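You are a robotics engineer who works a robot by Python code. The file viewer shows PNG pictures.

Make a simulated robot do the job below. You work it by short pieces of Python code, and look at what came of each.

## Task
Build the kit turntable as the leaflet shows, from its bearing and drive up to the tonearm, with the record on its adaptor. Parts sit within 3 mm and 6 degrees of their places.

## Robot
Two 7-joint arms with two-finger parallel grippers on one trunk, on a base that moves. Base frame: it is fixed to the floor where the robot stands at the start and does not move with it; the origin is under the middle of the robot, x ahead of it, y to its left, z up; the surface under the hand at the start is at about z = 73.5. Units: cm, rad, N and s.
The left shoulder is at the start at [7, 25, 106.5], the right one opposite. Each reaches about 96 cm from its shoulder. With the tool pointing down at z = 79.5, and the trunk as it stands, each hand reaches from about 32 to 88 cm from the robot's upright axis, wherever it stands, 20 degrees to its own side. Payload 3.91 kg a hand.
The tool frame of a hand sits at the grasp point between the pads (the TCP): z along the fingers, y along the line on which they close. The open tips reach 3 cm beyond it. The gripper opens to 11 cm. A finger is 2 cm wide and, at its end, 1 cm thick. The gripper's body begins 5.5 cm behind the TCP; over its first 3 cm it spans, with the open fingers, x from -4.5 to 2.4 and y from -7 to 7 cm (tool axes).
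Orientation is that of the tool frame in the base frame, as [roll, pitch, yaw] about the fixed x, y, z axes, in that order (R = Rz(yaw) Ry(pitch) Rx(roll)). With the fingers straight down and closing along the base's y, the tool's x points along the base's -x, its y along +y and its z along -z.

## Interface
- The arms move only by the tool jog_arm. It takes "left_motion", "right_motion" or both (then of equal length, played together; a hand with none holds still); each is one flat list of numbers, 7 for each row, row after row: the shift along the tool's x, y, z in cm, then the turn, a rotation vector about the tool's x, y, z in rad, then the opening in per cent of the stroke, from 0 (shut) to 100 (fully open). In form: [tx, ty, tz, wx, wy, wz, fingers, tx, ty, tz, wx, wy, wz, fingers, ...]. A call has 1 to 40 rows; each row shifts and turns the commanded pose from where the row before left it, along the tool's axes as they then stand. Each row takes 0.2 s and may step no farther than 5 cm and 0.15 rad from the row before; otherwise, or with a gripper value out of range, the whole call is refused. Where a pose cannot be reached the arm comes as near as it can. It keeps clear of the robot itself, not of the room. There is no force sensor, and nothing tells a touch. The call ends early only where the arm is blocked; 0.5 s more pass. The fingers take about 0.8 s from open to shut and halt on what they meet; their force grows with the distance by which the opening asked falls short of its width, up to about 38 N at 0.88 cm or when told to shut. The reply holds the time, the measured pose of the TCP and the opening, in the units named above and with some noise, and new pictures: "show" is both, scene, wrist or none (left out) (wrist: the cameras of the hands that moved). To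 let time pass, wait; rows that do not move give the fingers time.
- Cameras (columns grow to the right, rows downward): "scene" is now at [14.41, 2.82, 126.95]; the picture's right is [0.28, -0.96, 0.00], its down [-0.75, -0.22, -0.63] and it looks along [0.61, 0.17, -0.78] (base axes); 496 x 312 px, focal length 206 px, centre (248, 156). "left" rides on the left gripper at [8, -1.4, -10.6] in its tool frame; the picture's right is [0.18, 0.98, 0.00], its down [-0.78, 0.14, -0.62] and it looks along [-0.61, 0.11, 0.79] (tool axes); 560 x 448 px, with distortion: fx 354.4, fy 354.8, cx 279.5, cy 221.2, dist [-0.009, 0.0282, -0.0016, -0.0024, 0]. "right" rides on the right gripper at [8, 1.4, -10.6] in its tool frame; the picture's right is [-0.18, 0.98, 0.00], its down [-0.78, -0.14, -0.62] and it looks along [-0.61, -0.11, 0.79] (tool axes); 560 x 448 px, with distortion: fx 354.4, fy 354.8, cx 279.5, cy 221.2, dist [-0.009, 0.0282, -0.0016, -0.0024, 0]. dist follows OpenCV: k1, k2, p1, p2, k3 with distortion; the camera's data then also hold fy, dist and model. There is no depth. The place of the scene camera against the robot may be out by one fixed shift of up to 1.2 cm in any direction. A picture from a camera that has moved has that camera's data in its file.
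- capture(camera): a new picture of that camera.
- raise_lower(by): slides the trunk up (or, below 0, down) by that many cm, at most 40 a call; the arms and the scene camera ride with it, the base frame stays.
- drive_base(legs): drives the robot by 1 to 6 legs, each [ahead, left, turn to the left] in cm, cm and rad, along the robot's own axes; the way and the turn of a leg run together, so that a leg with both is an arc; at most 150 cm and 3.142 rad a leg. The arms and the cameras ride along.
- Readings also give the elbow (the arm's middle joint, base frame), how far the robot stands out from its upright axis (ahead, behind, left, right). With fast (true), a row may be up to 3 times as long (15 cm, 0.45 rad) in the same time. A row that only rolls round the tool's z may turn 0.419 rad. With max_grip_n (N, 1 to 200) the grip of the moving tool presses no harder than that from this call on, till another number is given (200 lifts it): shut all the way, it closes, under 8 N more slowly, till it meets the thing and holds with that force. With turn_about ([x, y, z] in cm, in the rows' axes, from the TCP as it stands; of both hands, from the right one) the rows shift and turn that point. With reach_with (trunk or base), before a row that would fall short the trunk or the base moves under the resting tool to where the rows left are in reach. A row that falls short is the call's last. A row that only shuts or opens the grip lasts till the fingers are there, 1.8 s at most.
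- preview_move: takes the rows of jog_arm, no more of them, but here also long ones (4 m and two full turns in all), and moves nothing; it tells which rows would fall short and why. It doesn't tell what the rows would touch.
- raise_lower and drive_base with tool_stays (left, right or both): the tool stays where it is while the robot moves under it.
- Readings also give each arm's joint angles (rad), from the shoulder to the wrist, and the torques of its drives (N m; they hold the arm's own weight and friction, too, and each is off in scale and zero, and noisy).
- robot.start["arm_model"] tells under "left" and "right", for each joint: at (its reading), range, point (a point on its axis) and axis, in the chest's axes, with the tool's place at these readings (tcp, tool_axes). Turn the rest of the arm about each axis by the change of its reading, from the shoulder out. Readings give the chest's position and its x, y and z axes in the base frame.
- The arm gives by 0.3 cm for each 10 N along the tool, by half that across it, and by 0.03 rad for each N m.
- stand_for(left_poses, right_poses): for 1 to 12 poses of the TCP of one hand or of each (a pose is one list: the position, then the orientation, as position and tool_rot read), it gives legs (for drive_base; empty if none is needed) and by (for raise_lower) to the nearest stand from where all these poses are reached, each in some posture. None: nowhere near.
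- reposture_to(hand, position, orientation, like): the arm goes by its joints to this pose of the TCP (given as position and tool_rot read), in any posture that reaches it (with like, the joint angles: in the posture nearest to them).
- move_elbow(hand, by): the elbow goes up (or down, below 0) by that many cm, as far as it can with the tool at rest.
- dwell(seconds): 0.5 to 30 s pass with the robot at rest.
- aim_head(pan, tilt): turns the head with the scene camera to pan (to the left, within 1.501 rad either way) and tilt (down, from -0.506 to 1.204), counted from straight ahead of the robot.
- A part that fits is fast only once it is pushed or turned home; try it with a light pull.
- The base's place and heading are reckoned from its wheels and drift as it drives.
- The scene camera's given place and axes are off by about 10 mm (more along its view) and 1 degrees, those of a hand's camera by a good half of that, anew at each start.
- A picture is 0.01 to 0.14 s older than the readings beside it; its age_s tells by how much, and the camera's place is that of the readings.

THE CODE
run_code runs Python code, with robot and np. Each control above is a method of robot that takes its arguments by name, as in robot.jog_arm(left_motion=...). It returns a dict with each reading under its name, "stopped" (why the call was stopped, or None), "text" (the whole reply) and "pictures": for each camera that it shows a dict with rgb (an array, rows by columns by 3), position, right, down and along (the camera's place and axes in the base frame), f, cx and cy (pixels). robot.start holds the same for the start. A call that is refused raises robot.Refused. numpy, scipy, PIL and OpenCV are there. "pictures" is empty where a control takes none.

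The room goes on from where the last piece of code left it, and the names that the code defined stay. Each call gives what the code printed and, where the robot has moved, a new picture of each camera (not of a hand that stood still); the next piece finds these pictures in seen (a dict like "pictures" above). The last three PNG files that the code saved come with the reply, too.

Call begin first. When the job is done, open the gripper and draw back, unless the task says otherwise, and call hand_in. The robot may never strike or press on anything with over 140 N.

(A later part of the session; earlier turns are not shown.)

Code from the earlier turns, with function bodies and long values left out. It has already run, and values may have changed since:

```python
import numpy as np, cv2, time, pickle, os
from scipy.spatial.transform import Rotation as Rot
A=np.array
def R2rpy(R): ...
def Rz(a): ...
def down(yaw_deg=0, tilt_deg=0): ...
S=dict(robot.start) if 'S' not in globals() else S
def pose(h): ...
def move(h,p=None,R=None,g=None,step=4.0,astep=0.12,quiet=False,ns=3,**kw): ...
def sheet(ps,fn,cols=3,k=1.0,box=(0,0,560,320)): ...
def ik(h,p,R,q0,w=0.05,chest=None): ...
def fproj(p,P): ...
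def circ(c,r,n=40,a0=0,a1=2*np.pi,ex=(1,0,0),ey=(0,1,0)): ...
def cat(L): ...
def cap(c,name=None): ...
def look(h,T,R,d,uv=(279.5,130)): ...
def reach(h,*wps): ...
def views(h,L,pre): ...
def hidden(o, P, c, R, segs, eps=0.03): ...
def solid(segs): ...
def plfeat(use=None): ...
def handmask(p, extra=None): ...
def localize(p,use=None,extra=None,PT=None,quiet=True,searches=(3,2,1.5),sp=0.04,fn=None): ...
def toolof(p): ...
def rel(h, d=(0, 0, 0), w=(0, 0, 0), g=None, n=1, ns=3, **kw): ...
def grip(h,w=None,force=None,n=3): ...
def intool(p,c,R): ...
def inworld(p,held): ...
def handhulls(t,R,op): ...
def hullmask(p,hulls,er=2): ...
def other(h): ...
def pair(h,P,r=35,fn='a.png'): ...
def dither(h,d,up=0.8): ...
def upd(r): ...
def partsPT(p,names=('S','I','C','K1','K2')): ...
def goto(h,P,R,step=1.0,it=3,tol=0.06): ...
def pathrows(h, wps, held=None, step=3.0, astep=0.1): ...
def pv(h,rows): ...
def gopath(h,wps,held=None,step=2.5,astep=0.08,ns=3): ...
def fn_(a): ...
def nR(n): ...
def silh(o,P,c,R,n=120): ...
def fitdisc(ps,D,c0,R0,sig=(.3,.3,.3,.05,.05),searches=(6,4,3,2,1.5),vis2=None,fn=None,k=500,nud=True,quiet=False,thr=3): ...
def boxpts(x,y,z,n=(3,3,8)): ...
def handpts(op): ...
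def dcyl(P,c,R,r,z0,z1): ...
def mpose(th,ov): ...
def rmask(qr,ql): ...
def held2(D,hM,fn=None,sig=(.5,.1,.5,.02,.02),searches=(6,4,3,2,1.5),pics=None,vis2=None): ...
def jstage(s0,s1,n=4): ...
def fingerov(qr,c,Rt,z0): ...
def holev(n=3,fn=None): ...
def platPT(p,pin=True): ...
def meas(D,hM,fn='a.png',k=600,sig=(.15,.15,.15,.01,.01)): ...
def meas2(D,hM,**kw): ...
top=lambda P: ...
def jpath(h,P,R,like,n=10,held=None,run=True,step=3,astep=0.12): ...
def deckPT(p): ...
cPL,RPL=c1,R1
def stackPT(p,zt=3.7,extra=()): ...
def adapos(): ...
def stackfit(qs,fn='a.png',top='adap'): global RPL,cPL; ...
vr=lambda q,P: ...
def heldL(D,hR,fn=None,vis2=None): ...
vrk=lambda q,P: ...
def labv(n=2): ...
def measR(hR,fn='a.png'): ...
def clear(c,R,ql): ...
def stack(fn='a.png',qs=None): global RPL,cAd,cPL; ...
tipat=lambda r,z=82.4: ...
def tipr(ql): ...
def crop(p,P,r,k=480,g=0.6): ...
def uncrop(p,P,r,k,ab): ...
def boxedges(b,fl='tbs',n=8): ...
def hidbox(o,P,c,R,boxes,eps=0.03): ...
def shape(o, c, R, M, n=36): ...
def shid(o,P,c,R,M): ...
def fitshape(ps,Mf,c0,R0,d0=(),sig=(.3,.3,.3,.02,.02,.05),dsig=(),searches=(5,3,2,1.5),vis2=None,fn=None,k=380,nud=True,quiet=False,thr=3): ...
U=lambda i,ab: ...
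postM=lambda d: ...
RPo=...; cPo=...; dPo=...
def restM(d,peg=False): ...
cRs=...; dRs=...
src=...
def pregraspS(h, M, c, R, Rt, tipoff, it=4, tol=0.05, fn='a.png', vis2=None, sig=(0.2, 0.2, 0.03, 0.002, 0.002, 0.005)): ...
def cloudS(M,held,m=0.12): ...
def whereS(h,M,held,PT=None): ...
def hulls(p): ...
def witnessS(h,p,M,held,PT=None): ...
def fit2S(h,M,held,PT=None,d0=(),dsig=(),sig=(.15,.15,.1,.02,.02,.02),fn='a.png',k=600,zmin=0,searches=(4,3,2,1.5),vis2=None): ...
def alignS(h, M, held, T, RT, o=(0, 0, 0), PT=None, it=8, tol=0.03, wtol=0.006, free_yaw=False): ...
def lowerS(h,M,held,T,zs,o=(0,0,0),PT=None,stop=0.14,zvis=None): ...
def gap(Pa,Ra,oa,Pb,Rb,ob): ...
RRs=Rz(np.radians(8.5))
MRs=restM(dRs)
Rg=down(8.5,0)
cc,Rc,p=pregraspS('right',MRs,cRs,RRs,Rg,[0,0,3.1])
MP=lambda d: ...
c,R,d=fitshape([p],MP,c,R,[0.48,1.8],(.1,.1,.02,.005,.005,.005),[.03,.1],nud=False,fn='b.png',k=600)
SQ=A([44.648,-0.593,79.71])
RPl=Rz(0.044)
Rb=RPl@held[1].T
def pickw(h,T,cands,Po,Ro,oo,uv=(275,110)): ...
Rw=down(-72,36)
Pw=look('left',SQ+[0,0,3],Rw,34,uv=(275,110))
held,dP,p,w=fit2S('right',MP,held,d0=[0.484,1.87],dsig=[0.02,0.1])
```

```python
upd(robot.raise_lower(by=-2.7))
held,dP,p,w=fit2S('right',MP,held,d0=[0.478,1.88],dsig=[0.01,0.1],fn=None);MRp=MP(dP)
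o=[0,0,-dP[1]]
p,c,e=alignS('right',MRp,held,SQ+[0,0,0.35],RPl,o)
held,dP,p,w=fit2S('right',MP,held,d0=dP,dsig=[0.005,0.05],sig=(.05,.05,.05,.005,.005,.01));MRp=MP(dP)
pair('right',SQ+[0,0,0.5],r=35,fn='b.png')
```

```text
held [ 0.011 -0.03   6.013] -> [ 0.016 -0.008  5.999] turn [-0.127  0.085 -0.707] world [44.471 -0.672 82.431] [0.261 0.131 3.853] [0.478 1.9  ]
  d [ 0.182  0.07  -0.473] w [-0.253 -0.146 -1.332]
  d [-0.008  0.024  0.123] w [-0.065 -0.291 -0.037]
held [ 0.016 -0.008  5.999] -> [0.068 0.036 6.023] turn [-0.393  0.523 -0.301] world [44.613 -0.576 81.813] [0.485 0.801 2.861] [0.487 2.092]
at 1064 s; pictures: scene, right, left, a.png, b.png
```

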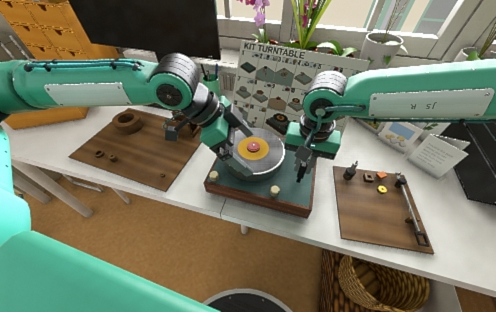

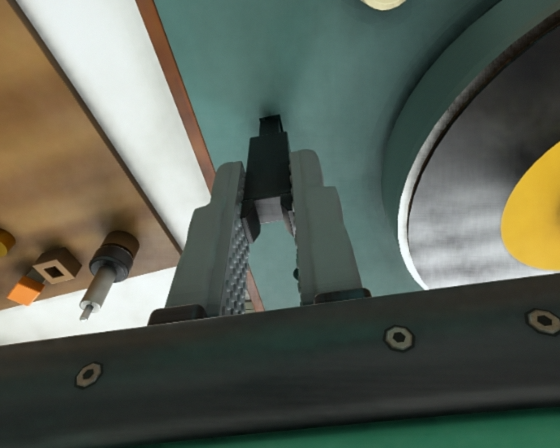

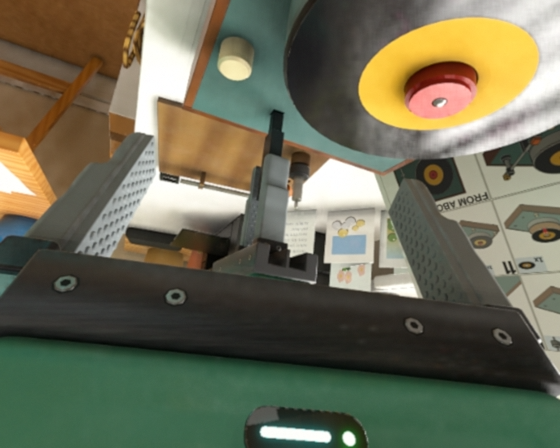

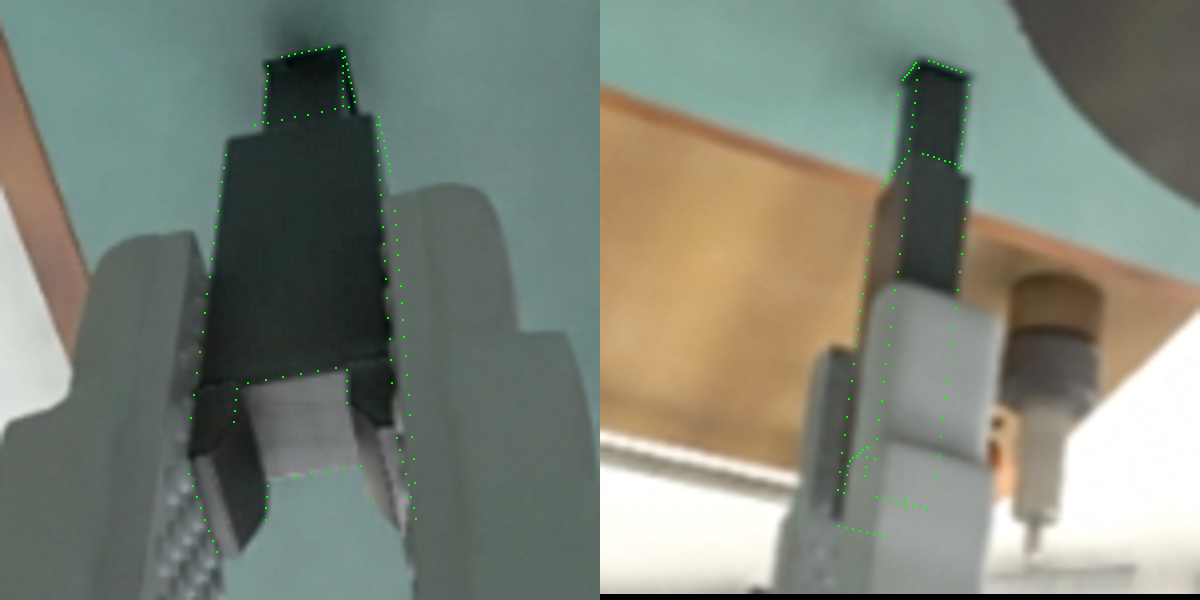

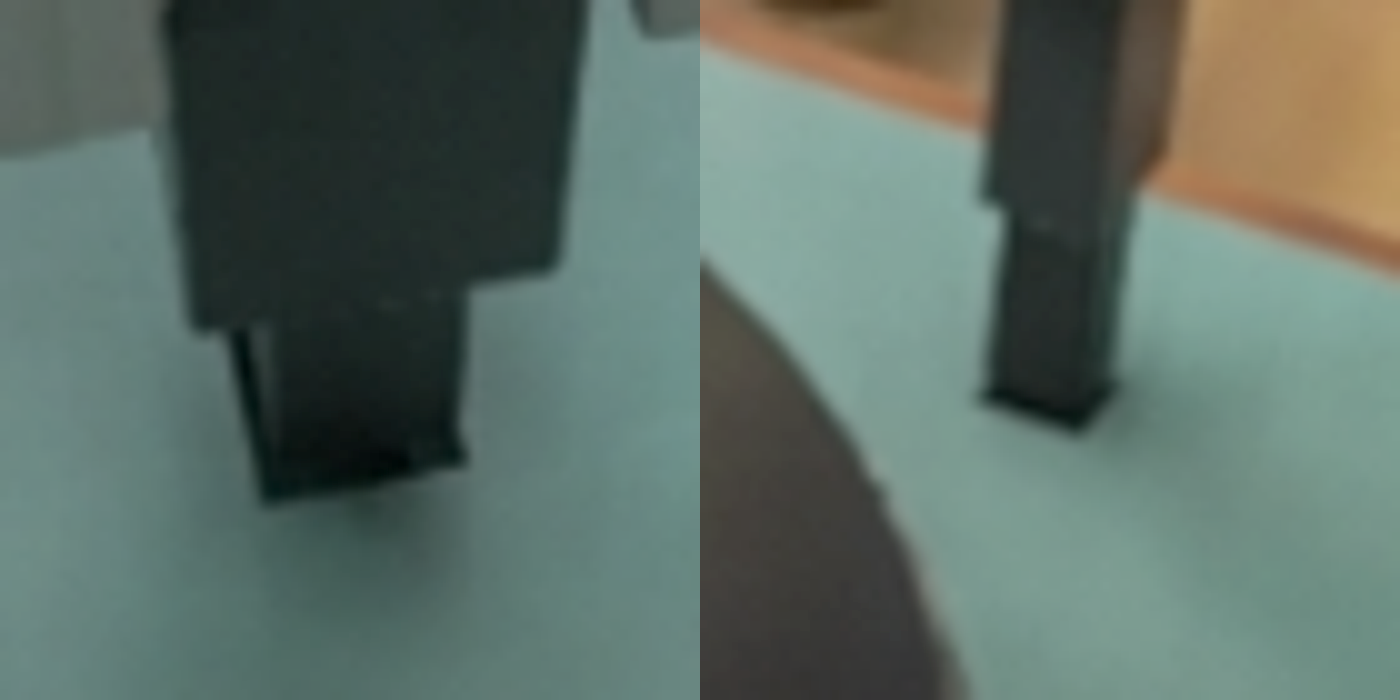

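```python
held=(A([0.016,-0.008,5.999]),Rot.from_rotvec(-np.radians([-0.393,0.523,-0.301])).as_matrix()@held[1]);dP=A([0.478,1.9]);MRp=MP(dP)
p,c,ok=lowerS('right',MRp,held,SQ,[81.65,81.45,81.25,80.9,80.5,80.1,79.8,79.6,79.45],o=o,zvis=80.6)
pair('right',SQ+[0,0,0.5],r=35,fn='b.png')
```

```text
z 81.65 lag 0.04 off [ 0.031 -0.016] slip 0.01 open 1.77 dtq [ 1.13 -1.4   0.05  0.    0.04  0.02  0.05]
  z 81.45 lag 0.10 off [ 0.029 -0.042] slip 0.01 open 1.77 dtq [-0.09 -0.75 -0.39 -0.38 -0.48 -0.06  0.08]
  z 81.25 lag 0.02 off [ 0.004 -0.01 ] slip 0.01 open 1.77 dtq [ 0.58  0.31  0.45 -0.26 -0.2   0.02 -0.03]
  z 80.90 lag 0.06 off [ 0.013 -0.018] slip 0.01 open 1.77 dtq [ 0.22  0.13 -0.33 -0.33 -0.47  0.08  0.12]
  z 80.50 lag 0.02 off [ 0.018 -0.021] slip 0.01 open 1.77 dtq [ 0.29  0.66 -0.31  0.02 -0.38  0.13  0.08]
  z 80.10 lag -0.02 off [ 0.013 -0.024] slip 0.01 open 1.77 dtq [ 0.29  0.28 -0.44 -0.12 -0.37  0.11  0.12]
  z 79.80 lag 0.05 off [-0.075 -0.031] slip 0.01 open 1.77 dtq [-0.22 -1.44 -0.25  0.13 -0.29  0.05  0.07]
  z 79.60 lag 0.10 off [ 0.024 -0.018] slip 0.01 open 1.77 dtq [-1.26 -1.24 -0.74  0.1  -0.27 -0.05  0.07]
  z 79.45 lag 0.25 off [ 0.025 -0.019] slip 0.01 open 1.77 dtq [-2.04 -0.55 -1.37 -0.16 -0.17  0.09  0.  ]
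  CONTACT
at 1070 s; pictures: scene, right, left, b.png
```

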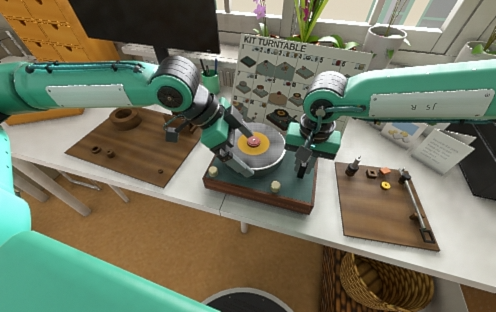

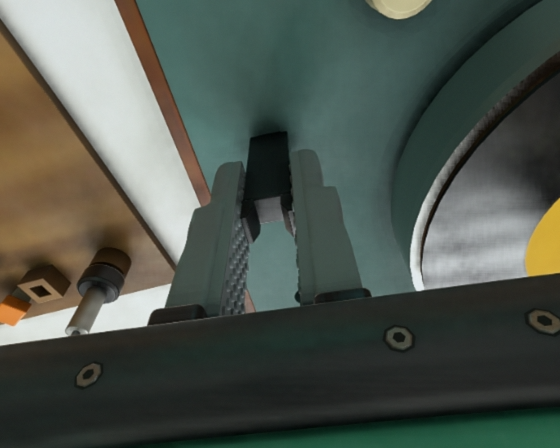

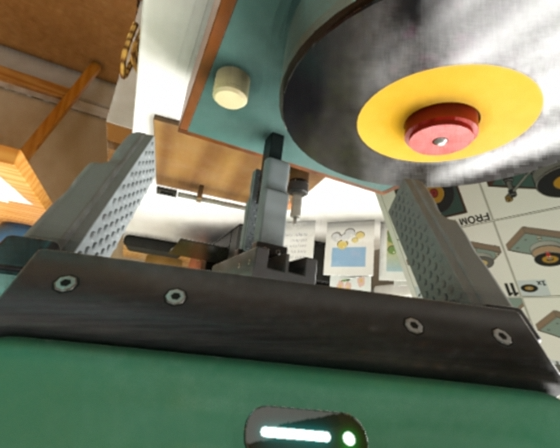

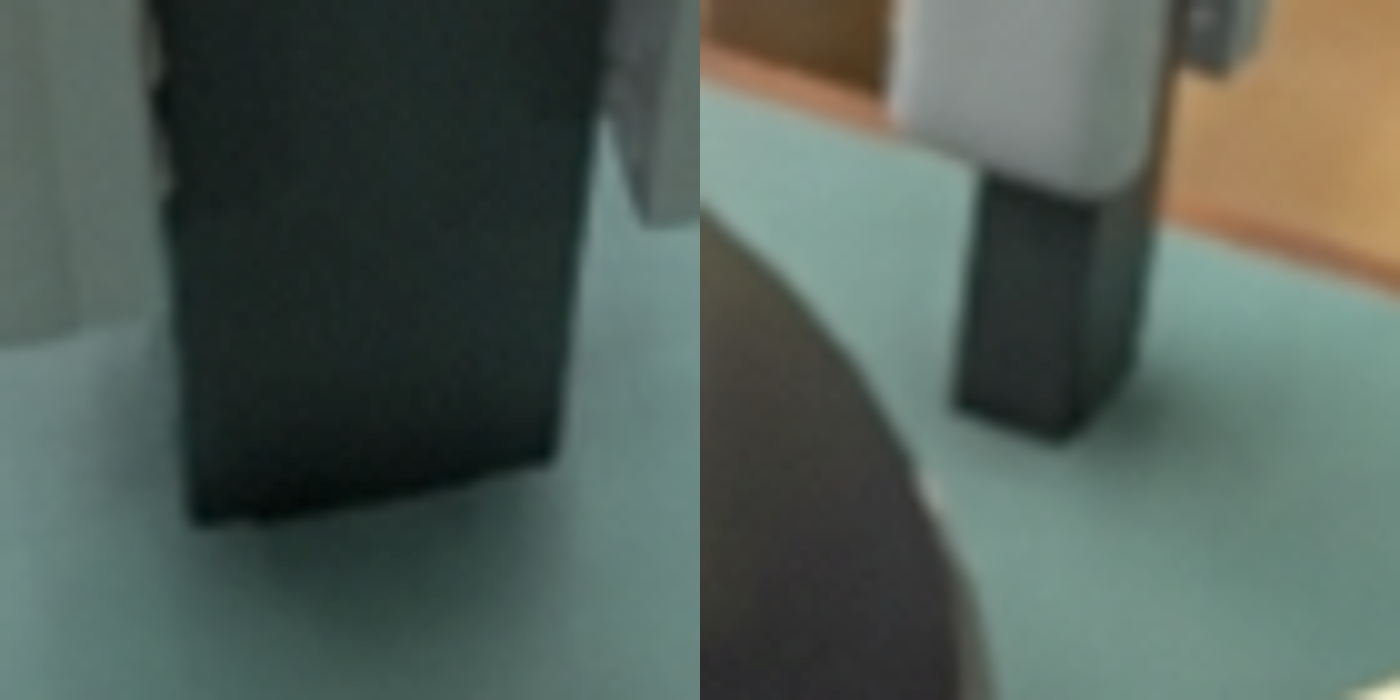

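```python
upd(robot.raise_lower(by=0.24));grip('right',3.2);upd(robot.raise_lower(by=5.5))
p=cap('right');p=localize(p,extra=cloudS(MRs,intool(p,SQ,RPl)),PT=deckPT(p));w=localize(cap('left'),PT=deckPT(cap('left')));w['mask']=handmask(w)&hullmask(w,hulls(p))
cRe,RRe,_=fitshape([p,w],MRs,SQ,RPl,sig=(.1,.1,.1,.02,.02,.05),searches=(3,2,1.5),fn='b.png',k=450)
MPo=postM(dPo);Rg=down(0,0)
gopath('right',[([46,-4,93],Rg),([cPo[0],cPo[1],90],Rg),([cPo[0],cPo[1],86.5],Rg)],step=3);grip('right',2.8)
cc,Rc,p=pregraspS('right',MPo,cPo,RPo,Rg,[0,0,2.0],sig=(.2,.2,.03,.002,.002,.0001))
```

```text
open 3.17
fit [-0.01  -0.028  0.052 -0.001  0.003 -0.006] sd [0.019 0.021 0.031 0.002 0.003 0.007] rms 0.64 n [104, 90]
at [44.638 -0.621 79.762] rpy [-0.049  0.153  2.183]
right err [0.086 0.033 0.01 ] [-0.32  -0.287 -0.015] q [1.778, 0.579, -1.984, 1.7, -1.428, 1.25, -2.08] elbow [ 35.7 -45.3 116.8] open 3.17
open 2.76
part [ 55.087 -15.371  76.178] d [ 0.08  -0.06  -5.349] w [-0.301 -0.331 -0.034]
part [ 55.03  -15.32   76.183] d [-0.057  0.053  0.106] w [-0.259  0.044 -0.03 ]
part [ 55.089 -15.363  76.227] d [-0.033  0.024 -0.052] w [0.162 0.218 0.051]
at 1079 s; pictures: scene, right, left, b.png, a.png
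```

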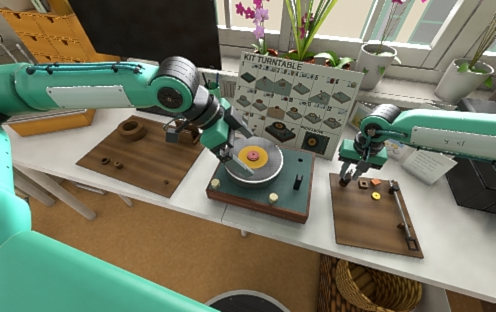

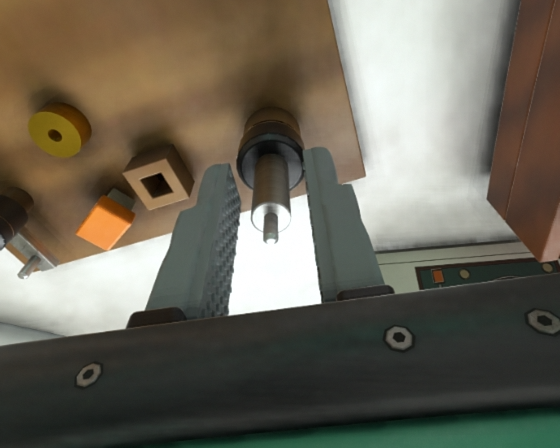

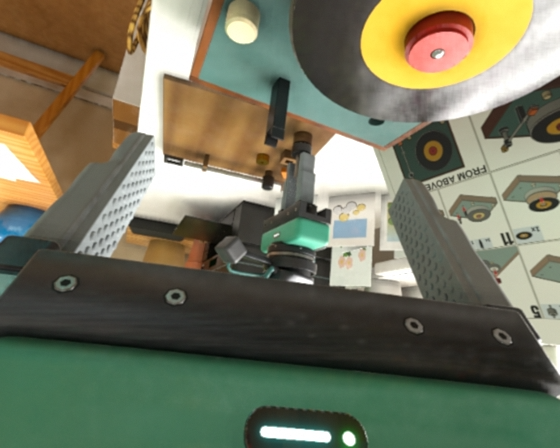

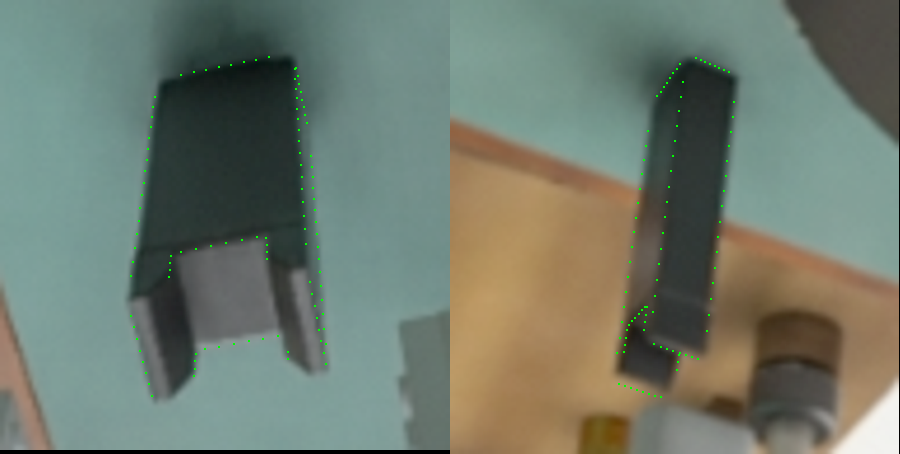

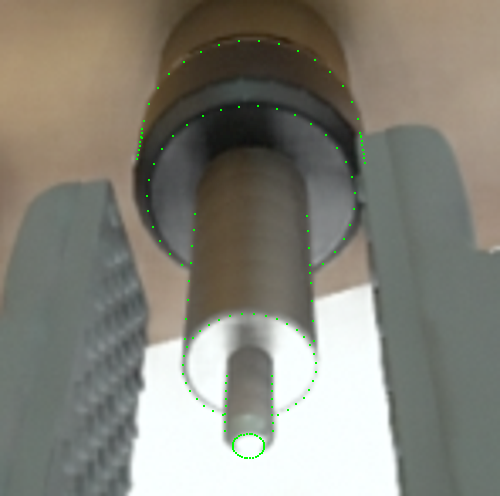

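```python
held=intool(p,cc,Rc);print(held[0])
grip('right',2.0);grip('right',None,18,n=6)
upd(robot.raise_lower(by=2.5));rel('right',[0,0,6.5],n=3)
def MQ(d):
    M=postM(dPo);M['cyl'][0][1].append((d[0],-d[1],0,'sb'));return M
p=cap('right');c,R=inworld(p,held);c,R,d=fitshape([p],MPo,c,R,sig=(.1,.1,.02,.005,.005,.0001),nud=False,fn='b.png',k=600);held=intool(p,c,R);print(held[0],p['open'])
PV=A([55.837,-0.109,79.71]);Rb=down(0,0)
gopath('right',[(PV+[0,0,4.2],Rb)],held[0],step=2.5)
pickw('left',PV+[0,0,3],[(-75,30,33),(-85,30,33),(-70,28,34)],*pose('right'),2)
Rw=down(-78,28);Pw=look('left',PV+[0,0,3],Rw,34,uv=(275,110));g=gap(Pw,Rw,11,*pose('right'),2);print(g)
if g>3.5 and reach('left',(Pw,Rw)): gopath('left',[(Pw,Rw)],step=3,astep=0.1)
held,dQ,p,w=fit2S('right',MQ,held,d0=[0.775,1.85],dsig=[0.02,0.1],sig=(.15,.15,.1,.02,.02,.0001));MPq=MQ(dQ)
```

```text
[0.047 0.029 5.052]
open 1.98
open 1.33
fit [ 0.005 -0.063  0.009 -0.004  0.003  0.   ] sd [0.012 0.009 0.018 0.002 0.002 0.   ] rms 0.63 n [90]
at [ 55.054 -15.455  85.112] rpy [-0.391  0.636  0.057]
[ 0.043 -0.034  5.043] 1.33
right err [ 0.092 -0.12  -0.047] [-0.32   0.115  0.099] q [1.73, 0.243, -1.923, 1.501, -1.393, 1.265, -1.936] elbow [ 40.8 -32.7 118.8] open 1.33
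(-75, 30, 33) [52.4 12.2 98.2] gap 4.3 low 95.1 [ 1.58  0.82 -1.56  1.9   1.72 -1.08 -0.26] 0.00
(-85, 30, 33) [54.5 12.6 98.2] gap 3.8 low 95.1 [ 1.55  0.78 -1.51  1.77  1.83 -1.16 -0.54] 0.00
(-70, 28, 34) [51.2 12.  99.3] gap 3.7 low 96.1 [ 1.63  0.82 -1.57  1.96  1.67 -1.11 -0.1 ] 0.00
4.529237505991001
left err [-0.08   0.216 -0.014] [0.311 0.56  0.105] q [1.592, 0.805, -1.531, 1.874, 1.74, -1.141, -0.323] elbow [ 31.   52.4 114.7] open 10.99
held [ 0.043 -0.034  5.043] -> [ 0.078 -0.022  4.935] turn [-0.095 -0.528 -0.002] world [55.808 -0.087 84.088] [ 0.258 -0.125  0.089] [0.771 1.845]
at 1088 s; pictures: scene, right, left, b.png, a.png
```

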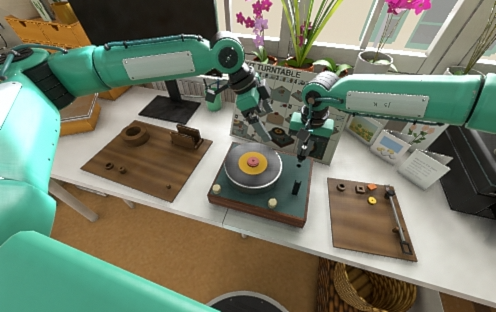

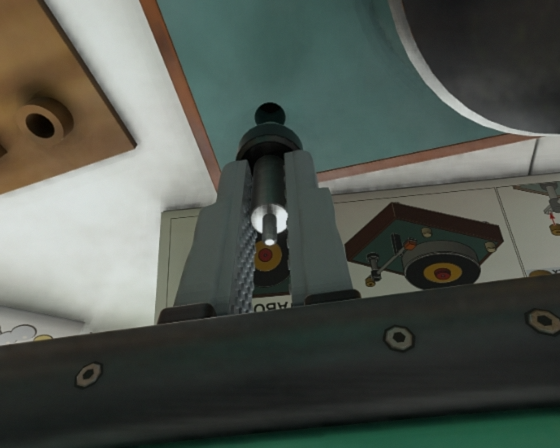

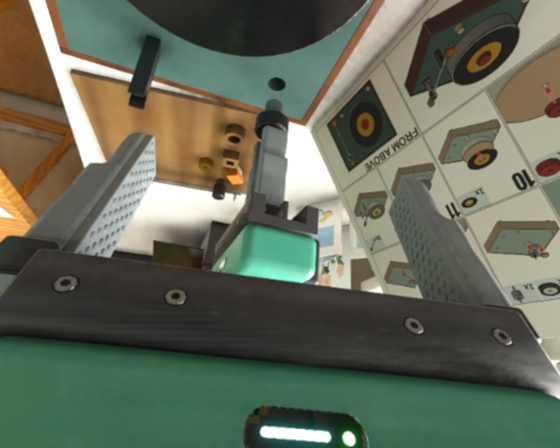

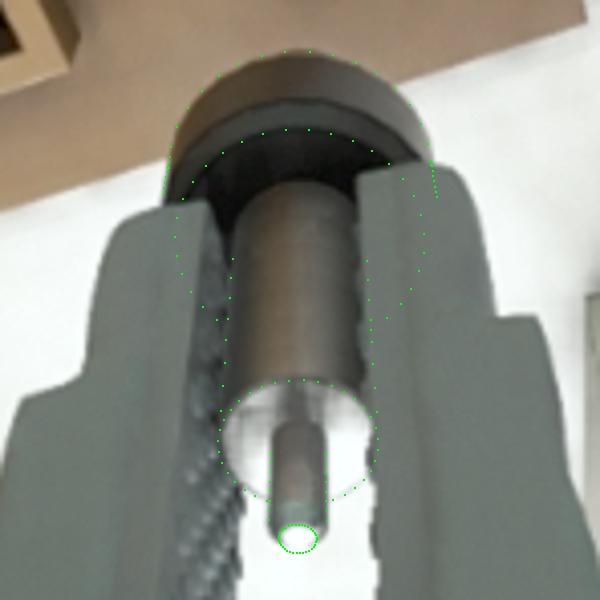

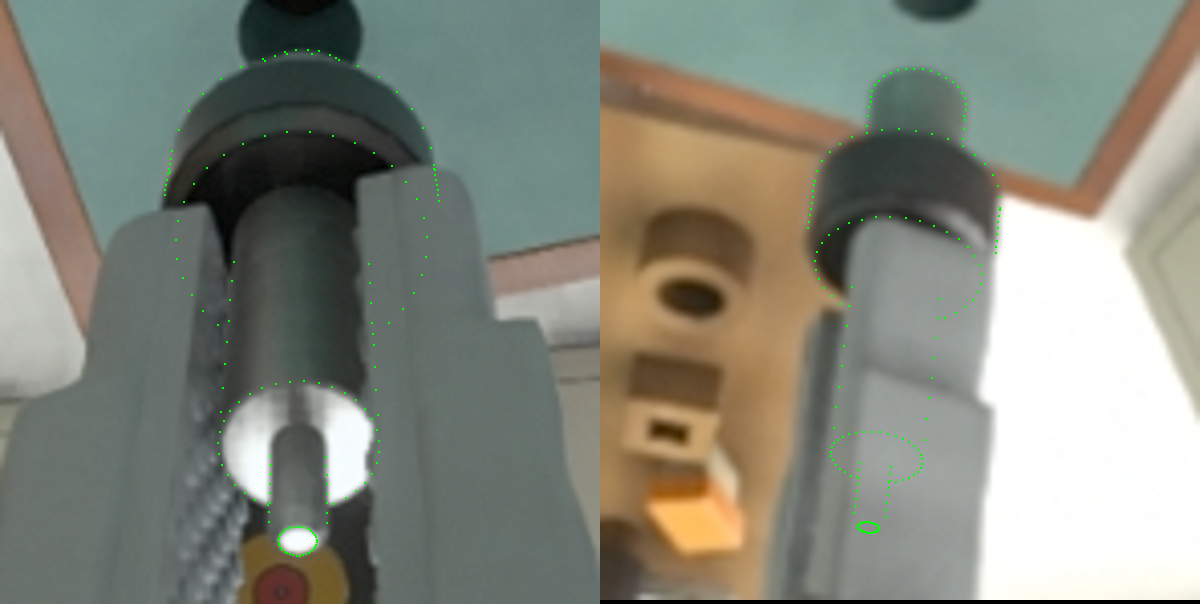

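```python
upd(robot.raise_lower(by=-1.3))
held,dQ,p,w=fit2S('right',MQ,held,d0=[0.773,1.85],dsig=[0.01,0.05],sig=(.1,.1,.1,.01,.01,.0001),fn=None);MPq=MQ(dQ);o=[0,0,-dQ[1]]
upd(robot.raise_lower(by=-0.8))
p,c,e=alignS('right',MPq,held,PV+[0,0,0.35],np.eye(3),o,free_yaw=True)
pair('right',PV+[0,0,0.5],r=40,fn='b.png')
```

```text
held [ 0.078 -0.022  4.935] -> [ 0.07  -0.019  4.939] turn [ 0.119 -0.076 -0.001] world [55.753 -0.107 82.839] [ 0.204 -0.216  0.006] [0.773 1.864]
  d [ 0.1   -0.032 -0.121] w [-0.181  0.188  0.   ]
  d [ 0.014 -0.052  0.015] w [-0.172  0.117  0.   ]
  d [ 0.081 -0.058  0.005] w [-0.182  0.184  0.   ]
  d [-0.009  0.035  0.059] w [-0.074  0.144  0.   ]
  d [-0.027  0.042  0.01 ] w [-0.189  0.166  0.   ]
  d [-0.03   0.035  0.002] w [-0.187  0.171  0.   ]
  d [-0.053 -0.071 -0.024] w [-0.172  0.132  0.   ]
  d [0.087 0.027 0.021] w [-0.177  0.186  0.   ]
at 1098 s; pictures: scene, right, left, b.png
```

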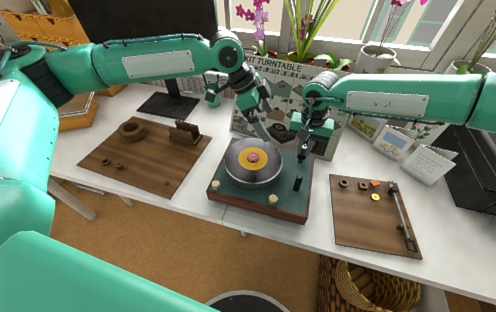

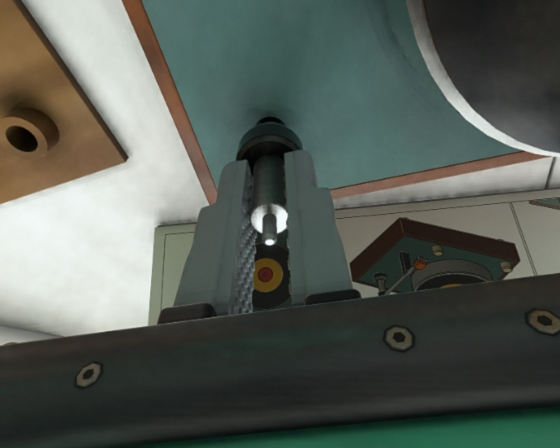

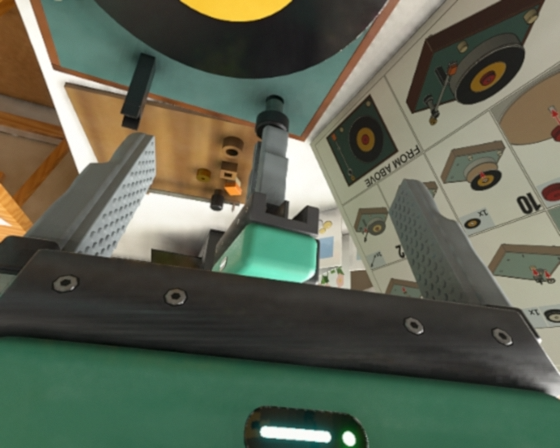

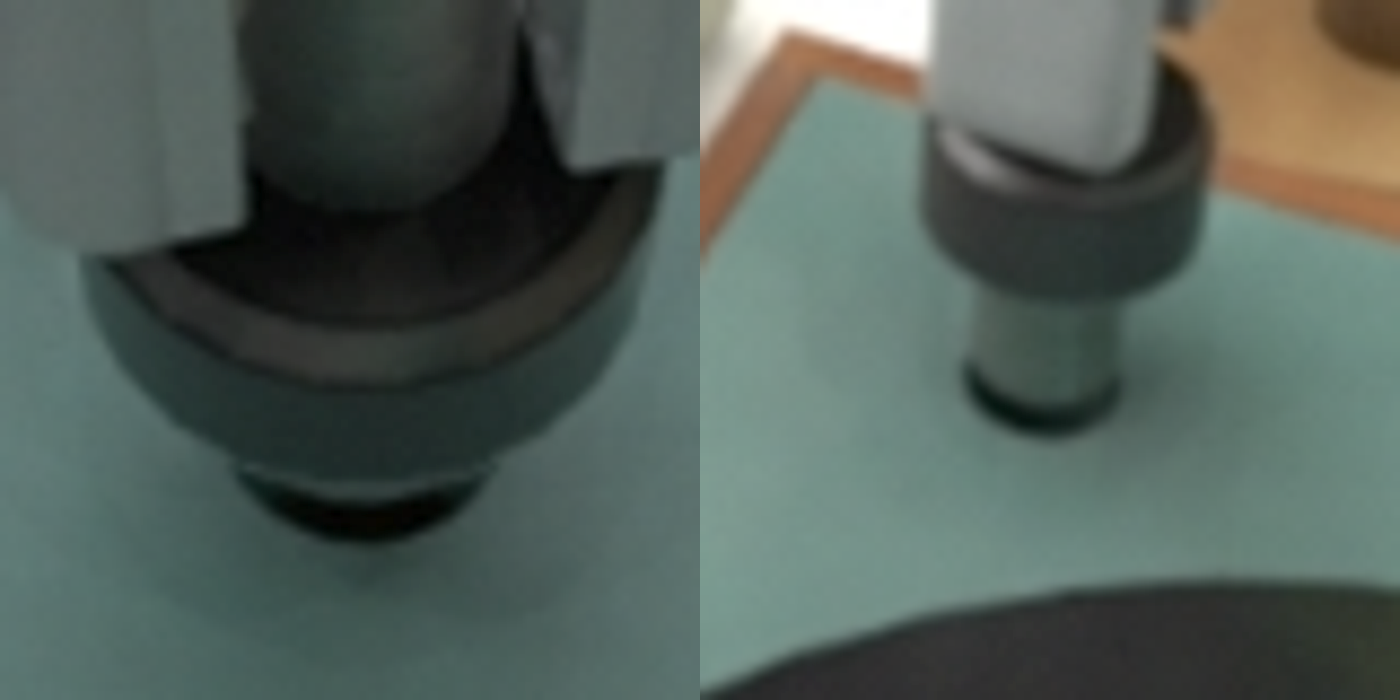

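```python
p,c,e=alignS('right',MPq,held,PV+[0,0,0.35],np.eye(3),o,free_yaw=True,it=14,tol=0.036)
if e<0.04:
    p,c,ok=lowerS('right',MPq,held,PV,[81.6,81.4,81.2,80.9,80.5,80.1,79.8,79.6,79.45],o=o,zvis=81.0)
pair('right',PV+[0,0,0.5],r=45,fn='b.png')
```

```text
d [0.087 0.026 0.021] w [-0.178  0.186  0.   ]
  d [0.047 0.079 0.04 ] w [-0.174  0.184  0.   ]
  d [-0.21   0.018  0.033] w [-0.181  0.199  0.   ]
  d [ 0.117 -0.001 -0.007] w [-0.175  0.121  0.   ]
  d [ 0.007 -0.077  0.078] w [-0.202  0.154  0.   ]
  d [0.082 0.086 0.062] w [-0.179  0.171  0.   ]
  d [ 0.03  -0.006 -0.007] w [-0.153  0.174  0.   ]
  z 81.60 lag -0.00 off [0.019 0.039] slip -0.00 open 1.33 dtq [-1.03  0.59  0.14  0.13 -0.01 -0.05  0.03]
  z 81.40 lag 0.02 off [-0.047 -0.006] slip 0.00 open 1.33 dtq [-0.75 -0.05  0.13 -0.21  0.11  0.05 -0.05]
  z 81.20 lag 0.10 off [-0.021  0.003] slip -0.01 open 1.33 dtq [-1.07  0.79  0.06  0.17 -0.01 -0.05  0.04]
  z 80.90 lag 0.04 off [-0.091  0.012] slip -0.00 open 1.33 dtq [-0.91  0.17 -0.13  0.04 -0.09 -0.12  0.09]
  z 80.50 lag 0.08 off [-0.072  0.019] slip -0.00 open 1.33 dtq [-1.31  0.17  0.24 -0.15  0.   -0.07  0.02]
  z 80.10 lag 0.08 off [-0.064 -0.016] slip -0.00 open 1.33 dtq [-1.17  0.27  0.04 -0.12 -0.07 -0.11 -0.02]
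  z 79.80 lag 0.02 off [0.014 0.031] slip -0.01 open 1.33 dtq [-0.98 -0.59 -0.06 -0.32 -0.04 -0.05  0.07]
  z 79.60 lag 0.13 off [-0.027  0.026] slip -0.02 open 1.33 dtq [-1.66  0.63 -0.25  0.09 -0.08 -0.07  0.09]
  z 79.45 lag 0.29 off [-0.037  0.027] slip -0.02 open 1.33 dtq [-4.08 -1.22 -0.76 -0.28  0.18 -0.11  0.  ]
  CONTACT
at 1112 s; pictures: scene, right, left, b.png
```

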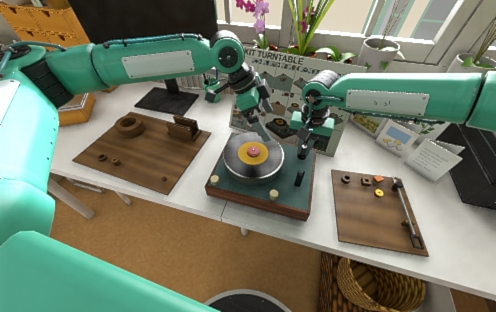

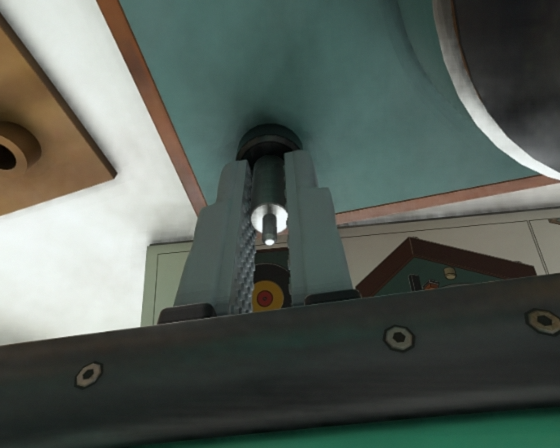

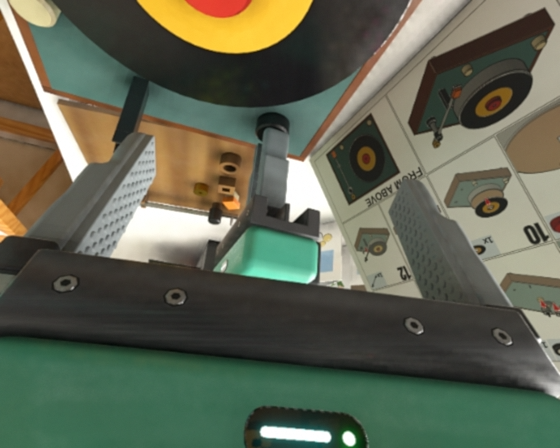

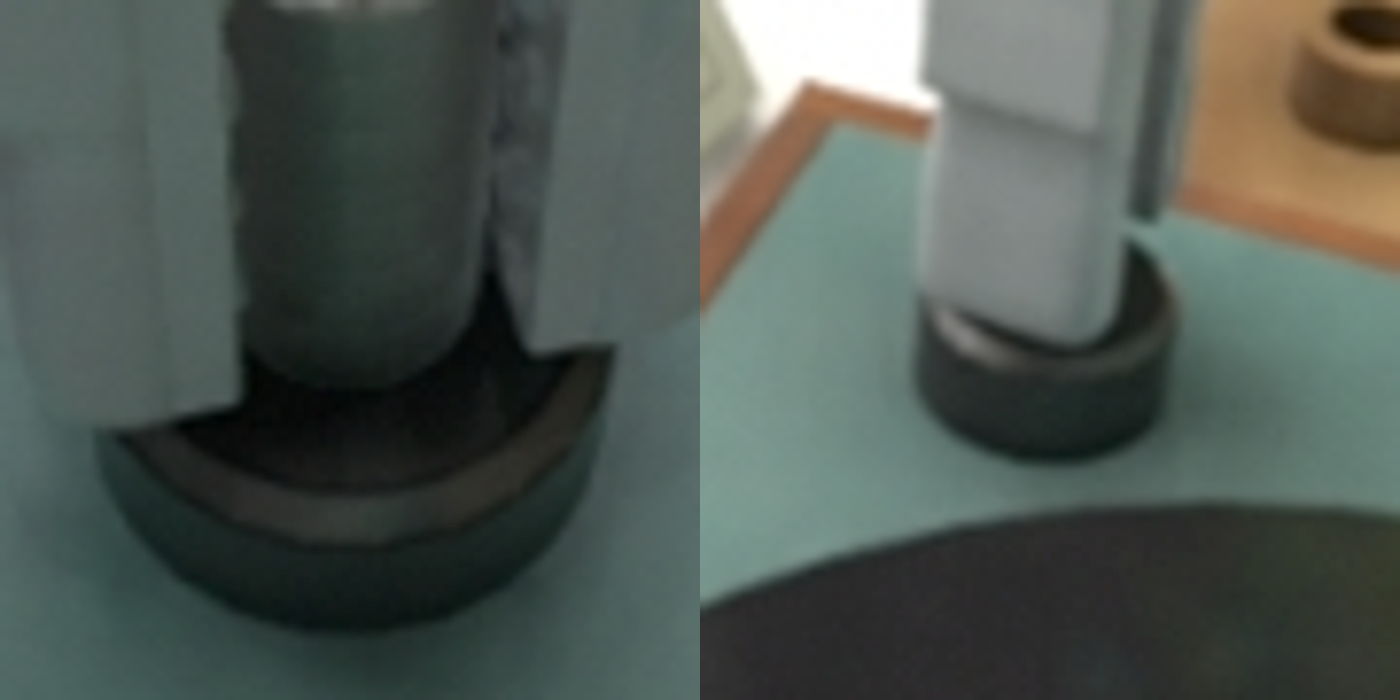

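```python
upd(robot.raise_lower(by=0.28));grip('right',2.6);upd(robot.raise_lower(by=6.0));grip('right',11)
MRs=restM(np.r_[dRs[:3],6.25,dRs[4]])
def deckPT(p):
    Q,U=cat([plfeat(('rect',)),partsPT(p,('K1','K2'))]);o=p['position'];w=~hidden(o,Q,cPL,RPL,[(9.15,0,3.95)])&~hidden(o,Q,PV,np.eye(3),[(1.6,0,1.6),(0.8,0,6)])&~hidbox(o,Q,SQ,RPl,[(-.7,.7,-1,1,0,6.4)]);return Q[w],U[w]
def loc(h):
    p=cap(h);po=cap(other(h));P,T=deckPT(p);m=hullmask(p,hulls(po));uv=np.clip(fproj(p,P).astype(int),0,[559,447]);v=m[uv[:,1],uv[:,0]]>0;p=localize(p,PT=(P[v],T[v]),sp=0.06);p['mask']=handmask(p)&m;return p
qs=[loc('right'),loc('left')]
move('right',[46,-4,94],down(20,20),quiet=True);qs+=[loc('right'),loc('left')]
cPv,RPv,_=fitshape(qs,MPo,PV,np.eye(3),sig=(.1,.1,.1,.02,.02,.0001),searches=(3,2,1.5),fn='b.png',k=450)
cRe,RRe,dRs2=fitshape(qs[1:],restM,SQ,RPl,dRs,sig=(.1,.1,.02,.02,.02,.05),dsig=[.02,.02,.1,.2,.03],searches=(3,2,1.5),fn='c.png',k=450)
move('right',[48,-20,94],down(0,10),quiet=True)
Th=A([55.5,-29.9,76.3]);Tt=A([42,-32,76])
L=[(y,t,look('right',T,down(y,t),d,uv=(280,135))) for T,y,t,d in((Th,0,15,22),(Th,-80,25,23),(Th,-30,-12,22),(Tt+[5,1,0],-85,10,26),(Tt,-60,20,21),(Tt,0,-15,22))]
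for l in L: print(l[0],l[1],l[2],'low',(l[2]+handpts(11)@down(l[0],l[1]).T)[:,2].min().round(1))
```

```text
open 2.63
open 11.0
fit [ 0.028 -0.009 -0.192 -0.001 -0.004 -0.   ] sd [0.014 0.014 0.018 0.001 0.002 0.   ] rms 0.65 n [163, 136, 165, 163]
at [55.865 -0.118 79.518] rpy [-0.04  -0.228  0.   ]
fit [ 0.055 -0.033  0.006 -0.001 -0.005 -0.016  0.558  0.877  5.214  6.192  0.39 ] sd [0.016 0.021 0.018 0.003 0.002 0.006 0.004 0.005 0.037 0.021 0.013] rms 0.53 n [98, 76, 99]
at [44.703 -0.626 79.716] rpy [-0.055 -0.276  1.583]
0 15 [ 51.222 -29.825  85.981] low 82.8
-80 25 [ 54.49  -23.329  85.746] low 82.6
-30 -12 [ 56.043 -30.127  86.868] low 83.7
-85 10 [ 46.87  -25.342  89.325] low 86.2
-60 20 [ 39.796 -28.177  84.554] low 81.4
0 -15 [ 43.136 -31.925  86.523] low 83.4
at 1121 s; pictures: scene, right, left, b.png, c.png
```

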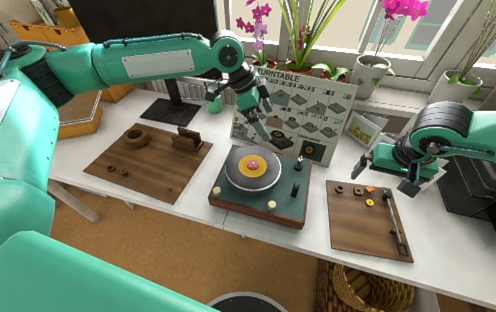

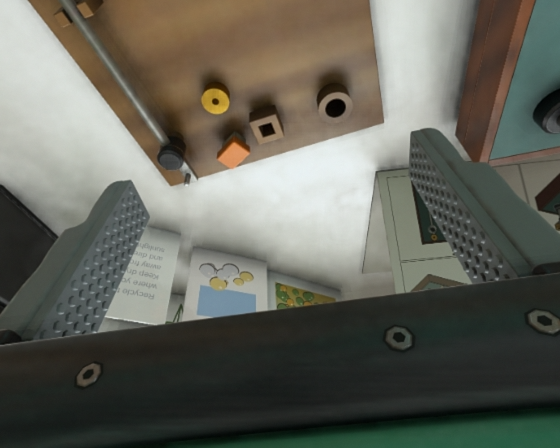

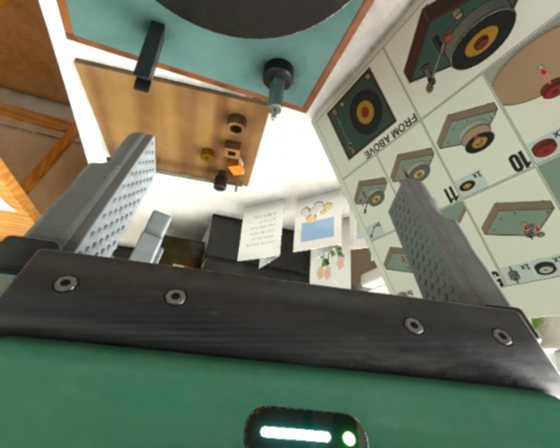

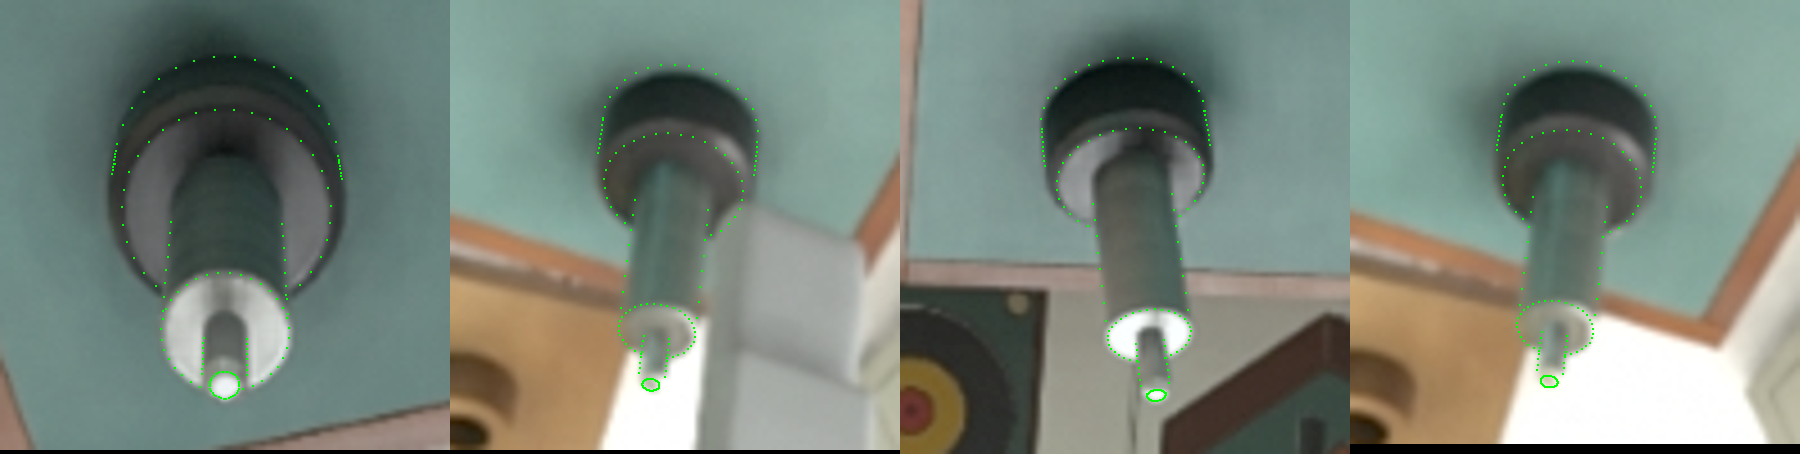

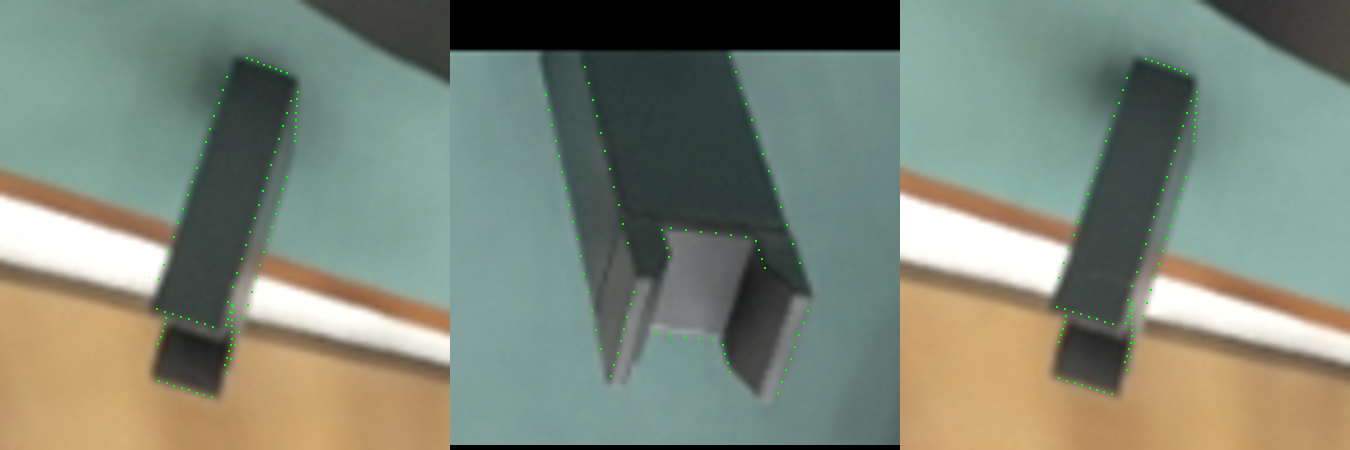

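```python
qs=views('right',L,'TA')
sheet([crop(q,Th+[0.5,1.5,0],6.5,k=620) for q in qs[:3]]+[crop(qs[3],Tt+[4,1,0],10,k=620)]+[crop(q,Tt+[-1,0,0],5,k=620) for q in qs[4:]],'a.png',cols=3)
```

```text
TA0 0 15 [ 51.222 -29.825  85.981] [ 25.7 -56.7 119.7] [1.806, 0.955, -2.171, 1.976, -1.862, 1.016, -2.03]
TA1 -80 25 [ 54.49  -23.329  85.746] [ 36.2 -45.1 118.2] [1.702, 0.572, -2.054, 1.74, -1.782, 1.51, -0.55]
TA2 -30 -12 [ 56.043 -30.127  86.868] [ 30.1 -53.8 115.1] [1.607, 0.838, -1.862, 1.529, -1.328, 1.386, -1.983]
TA3 -85 10 [ 46.87  -25.342  89.325] [ 29.6 -53.4 119.4] [1.773, 0.838, -1.995, 2.014, -1.658, 1.424, -0.49]
TA4 -60 20 [ 39.796 -28.177  84.554] [ 28.1 -54.9 118.1] [1.724, 0.897, -2.155, 2.255, -2.033, 1.419, -0.651]
TA5 0 -15 [ 43.136 -31.925  86.523] [ 24.8 -57.4 118.8] [1.77, 0.997, -2.107, 1.923, -1.389, 1.354, -2.306]
at 1135 s; pictures: scene, right, a.png
```

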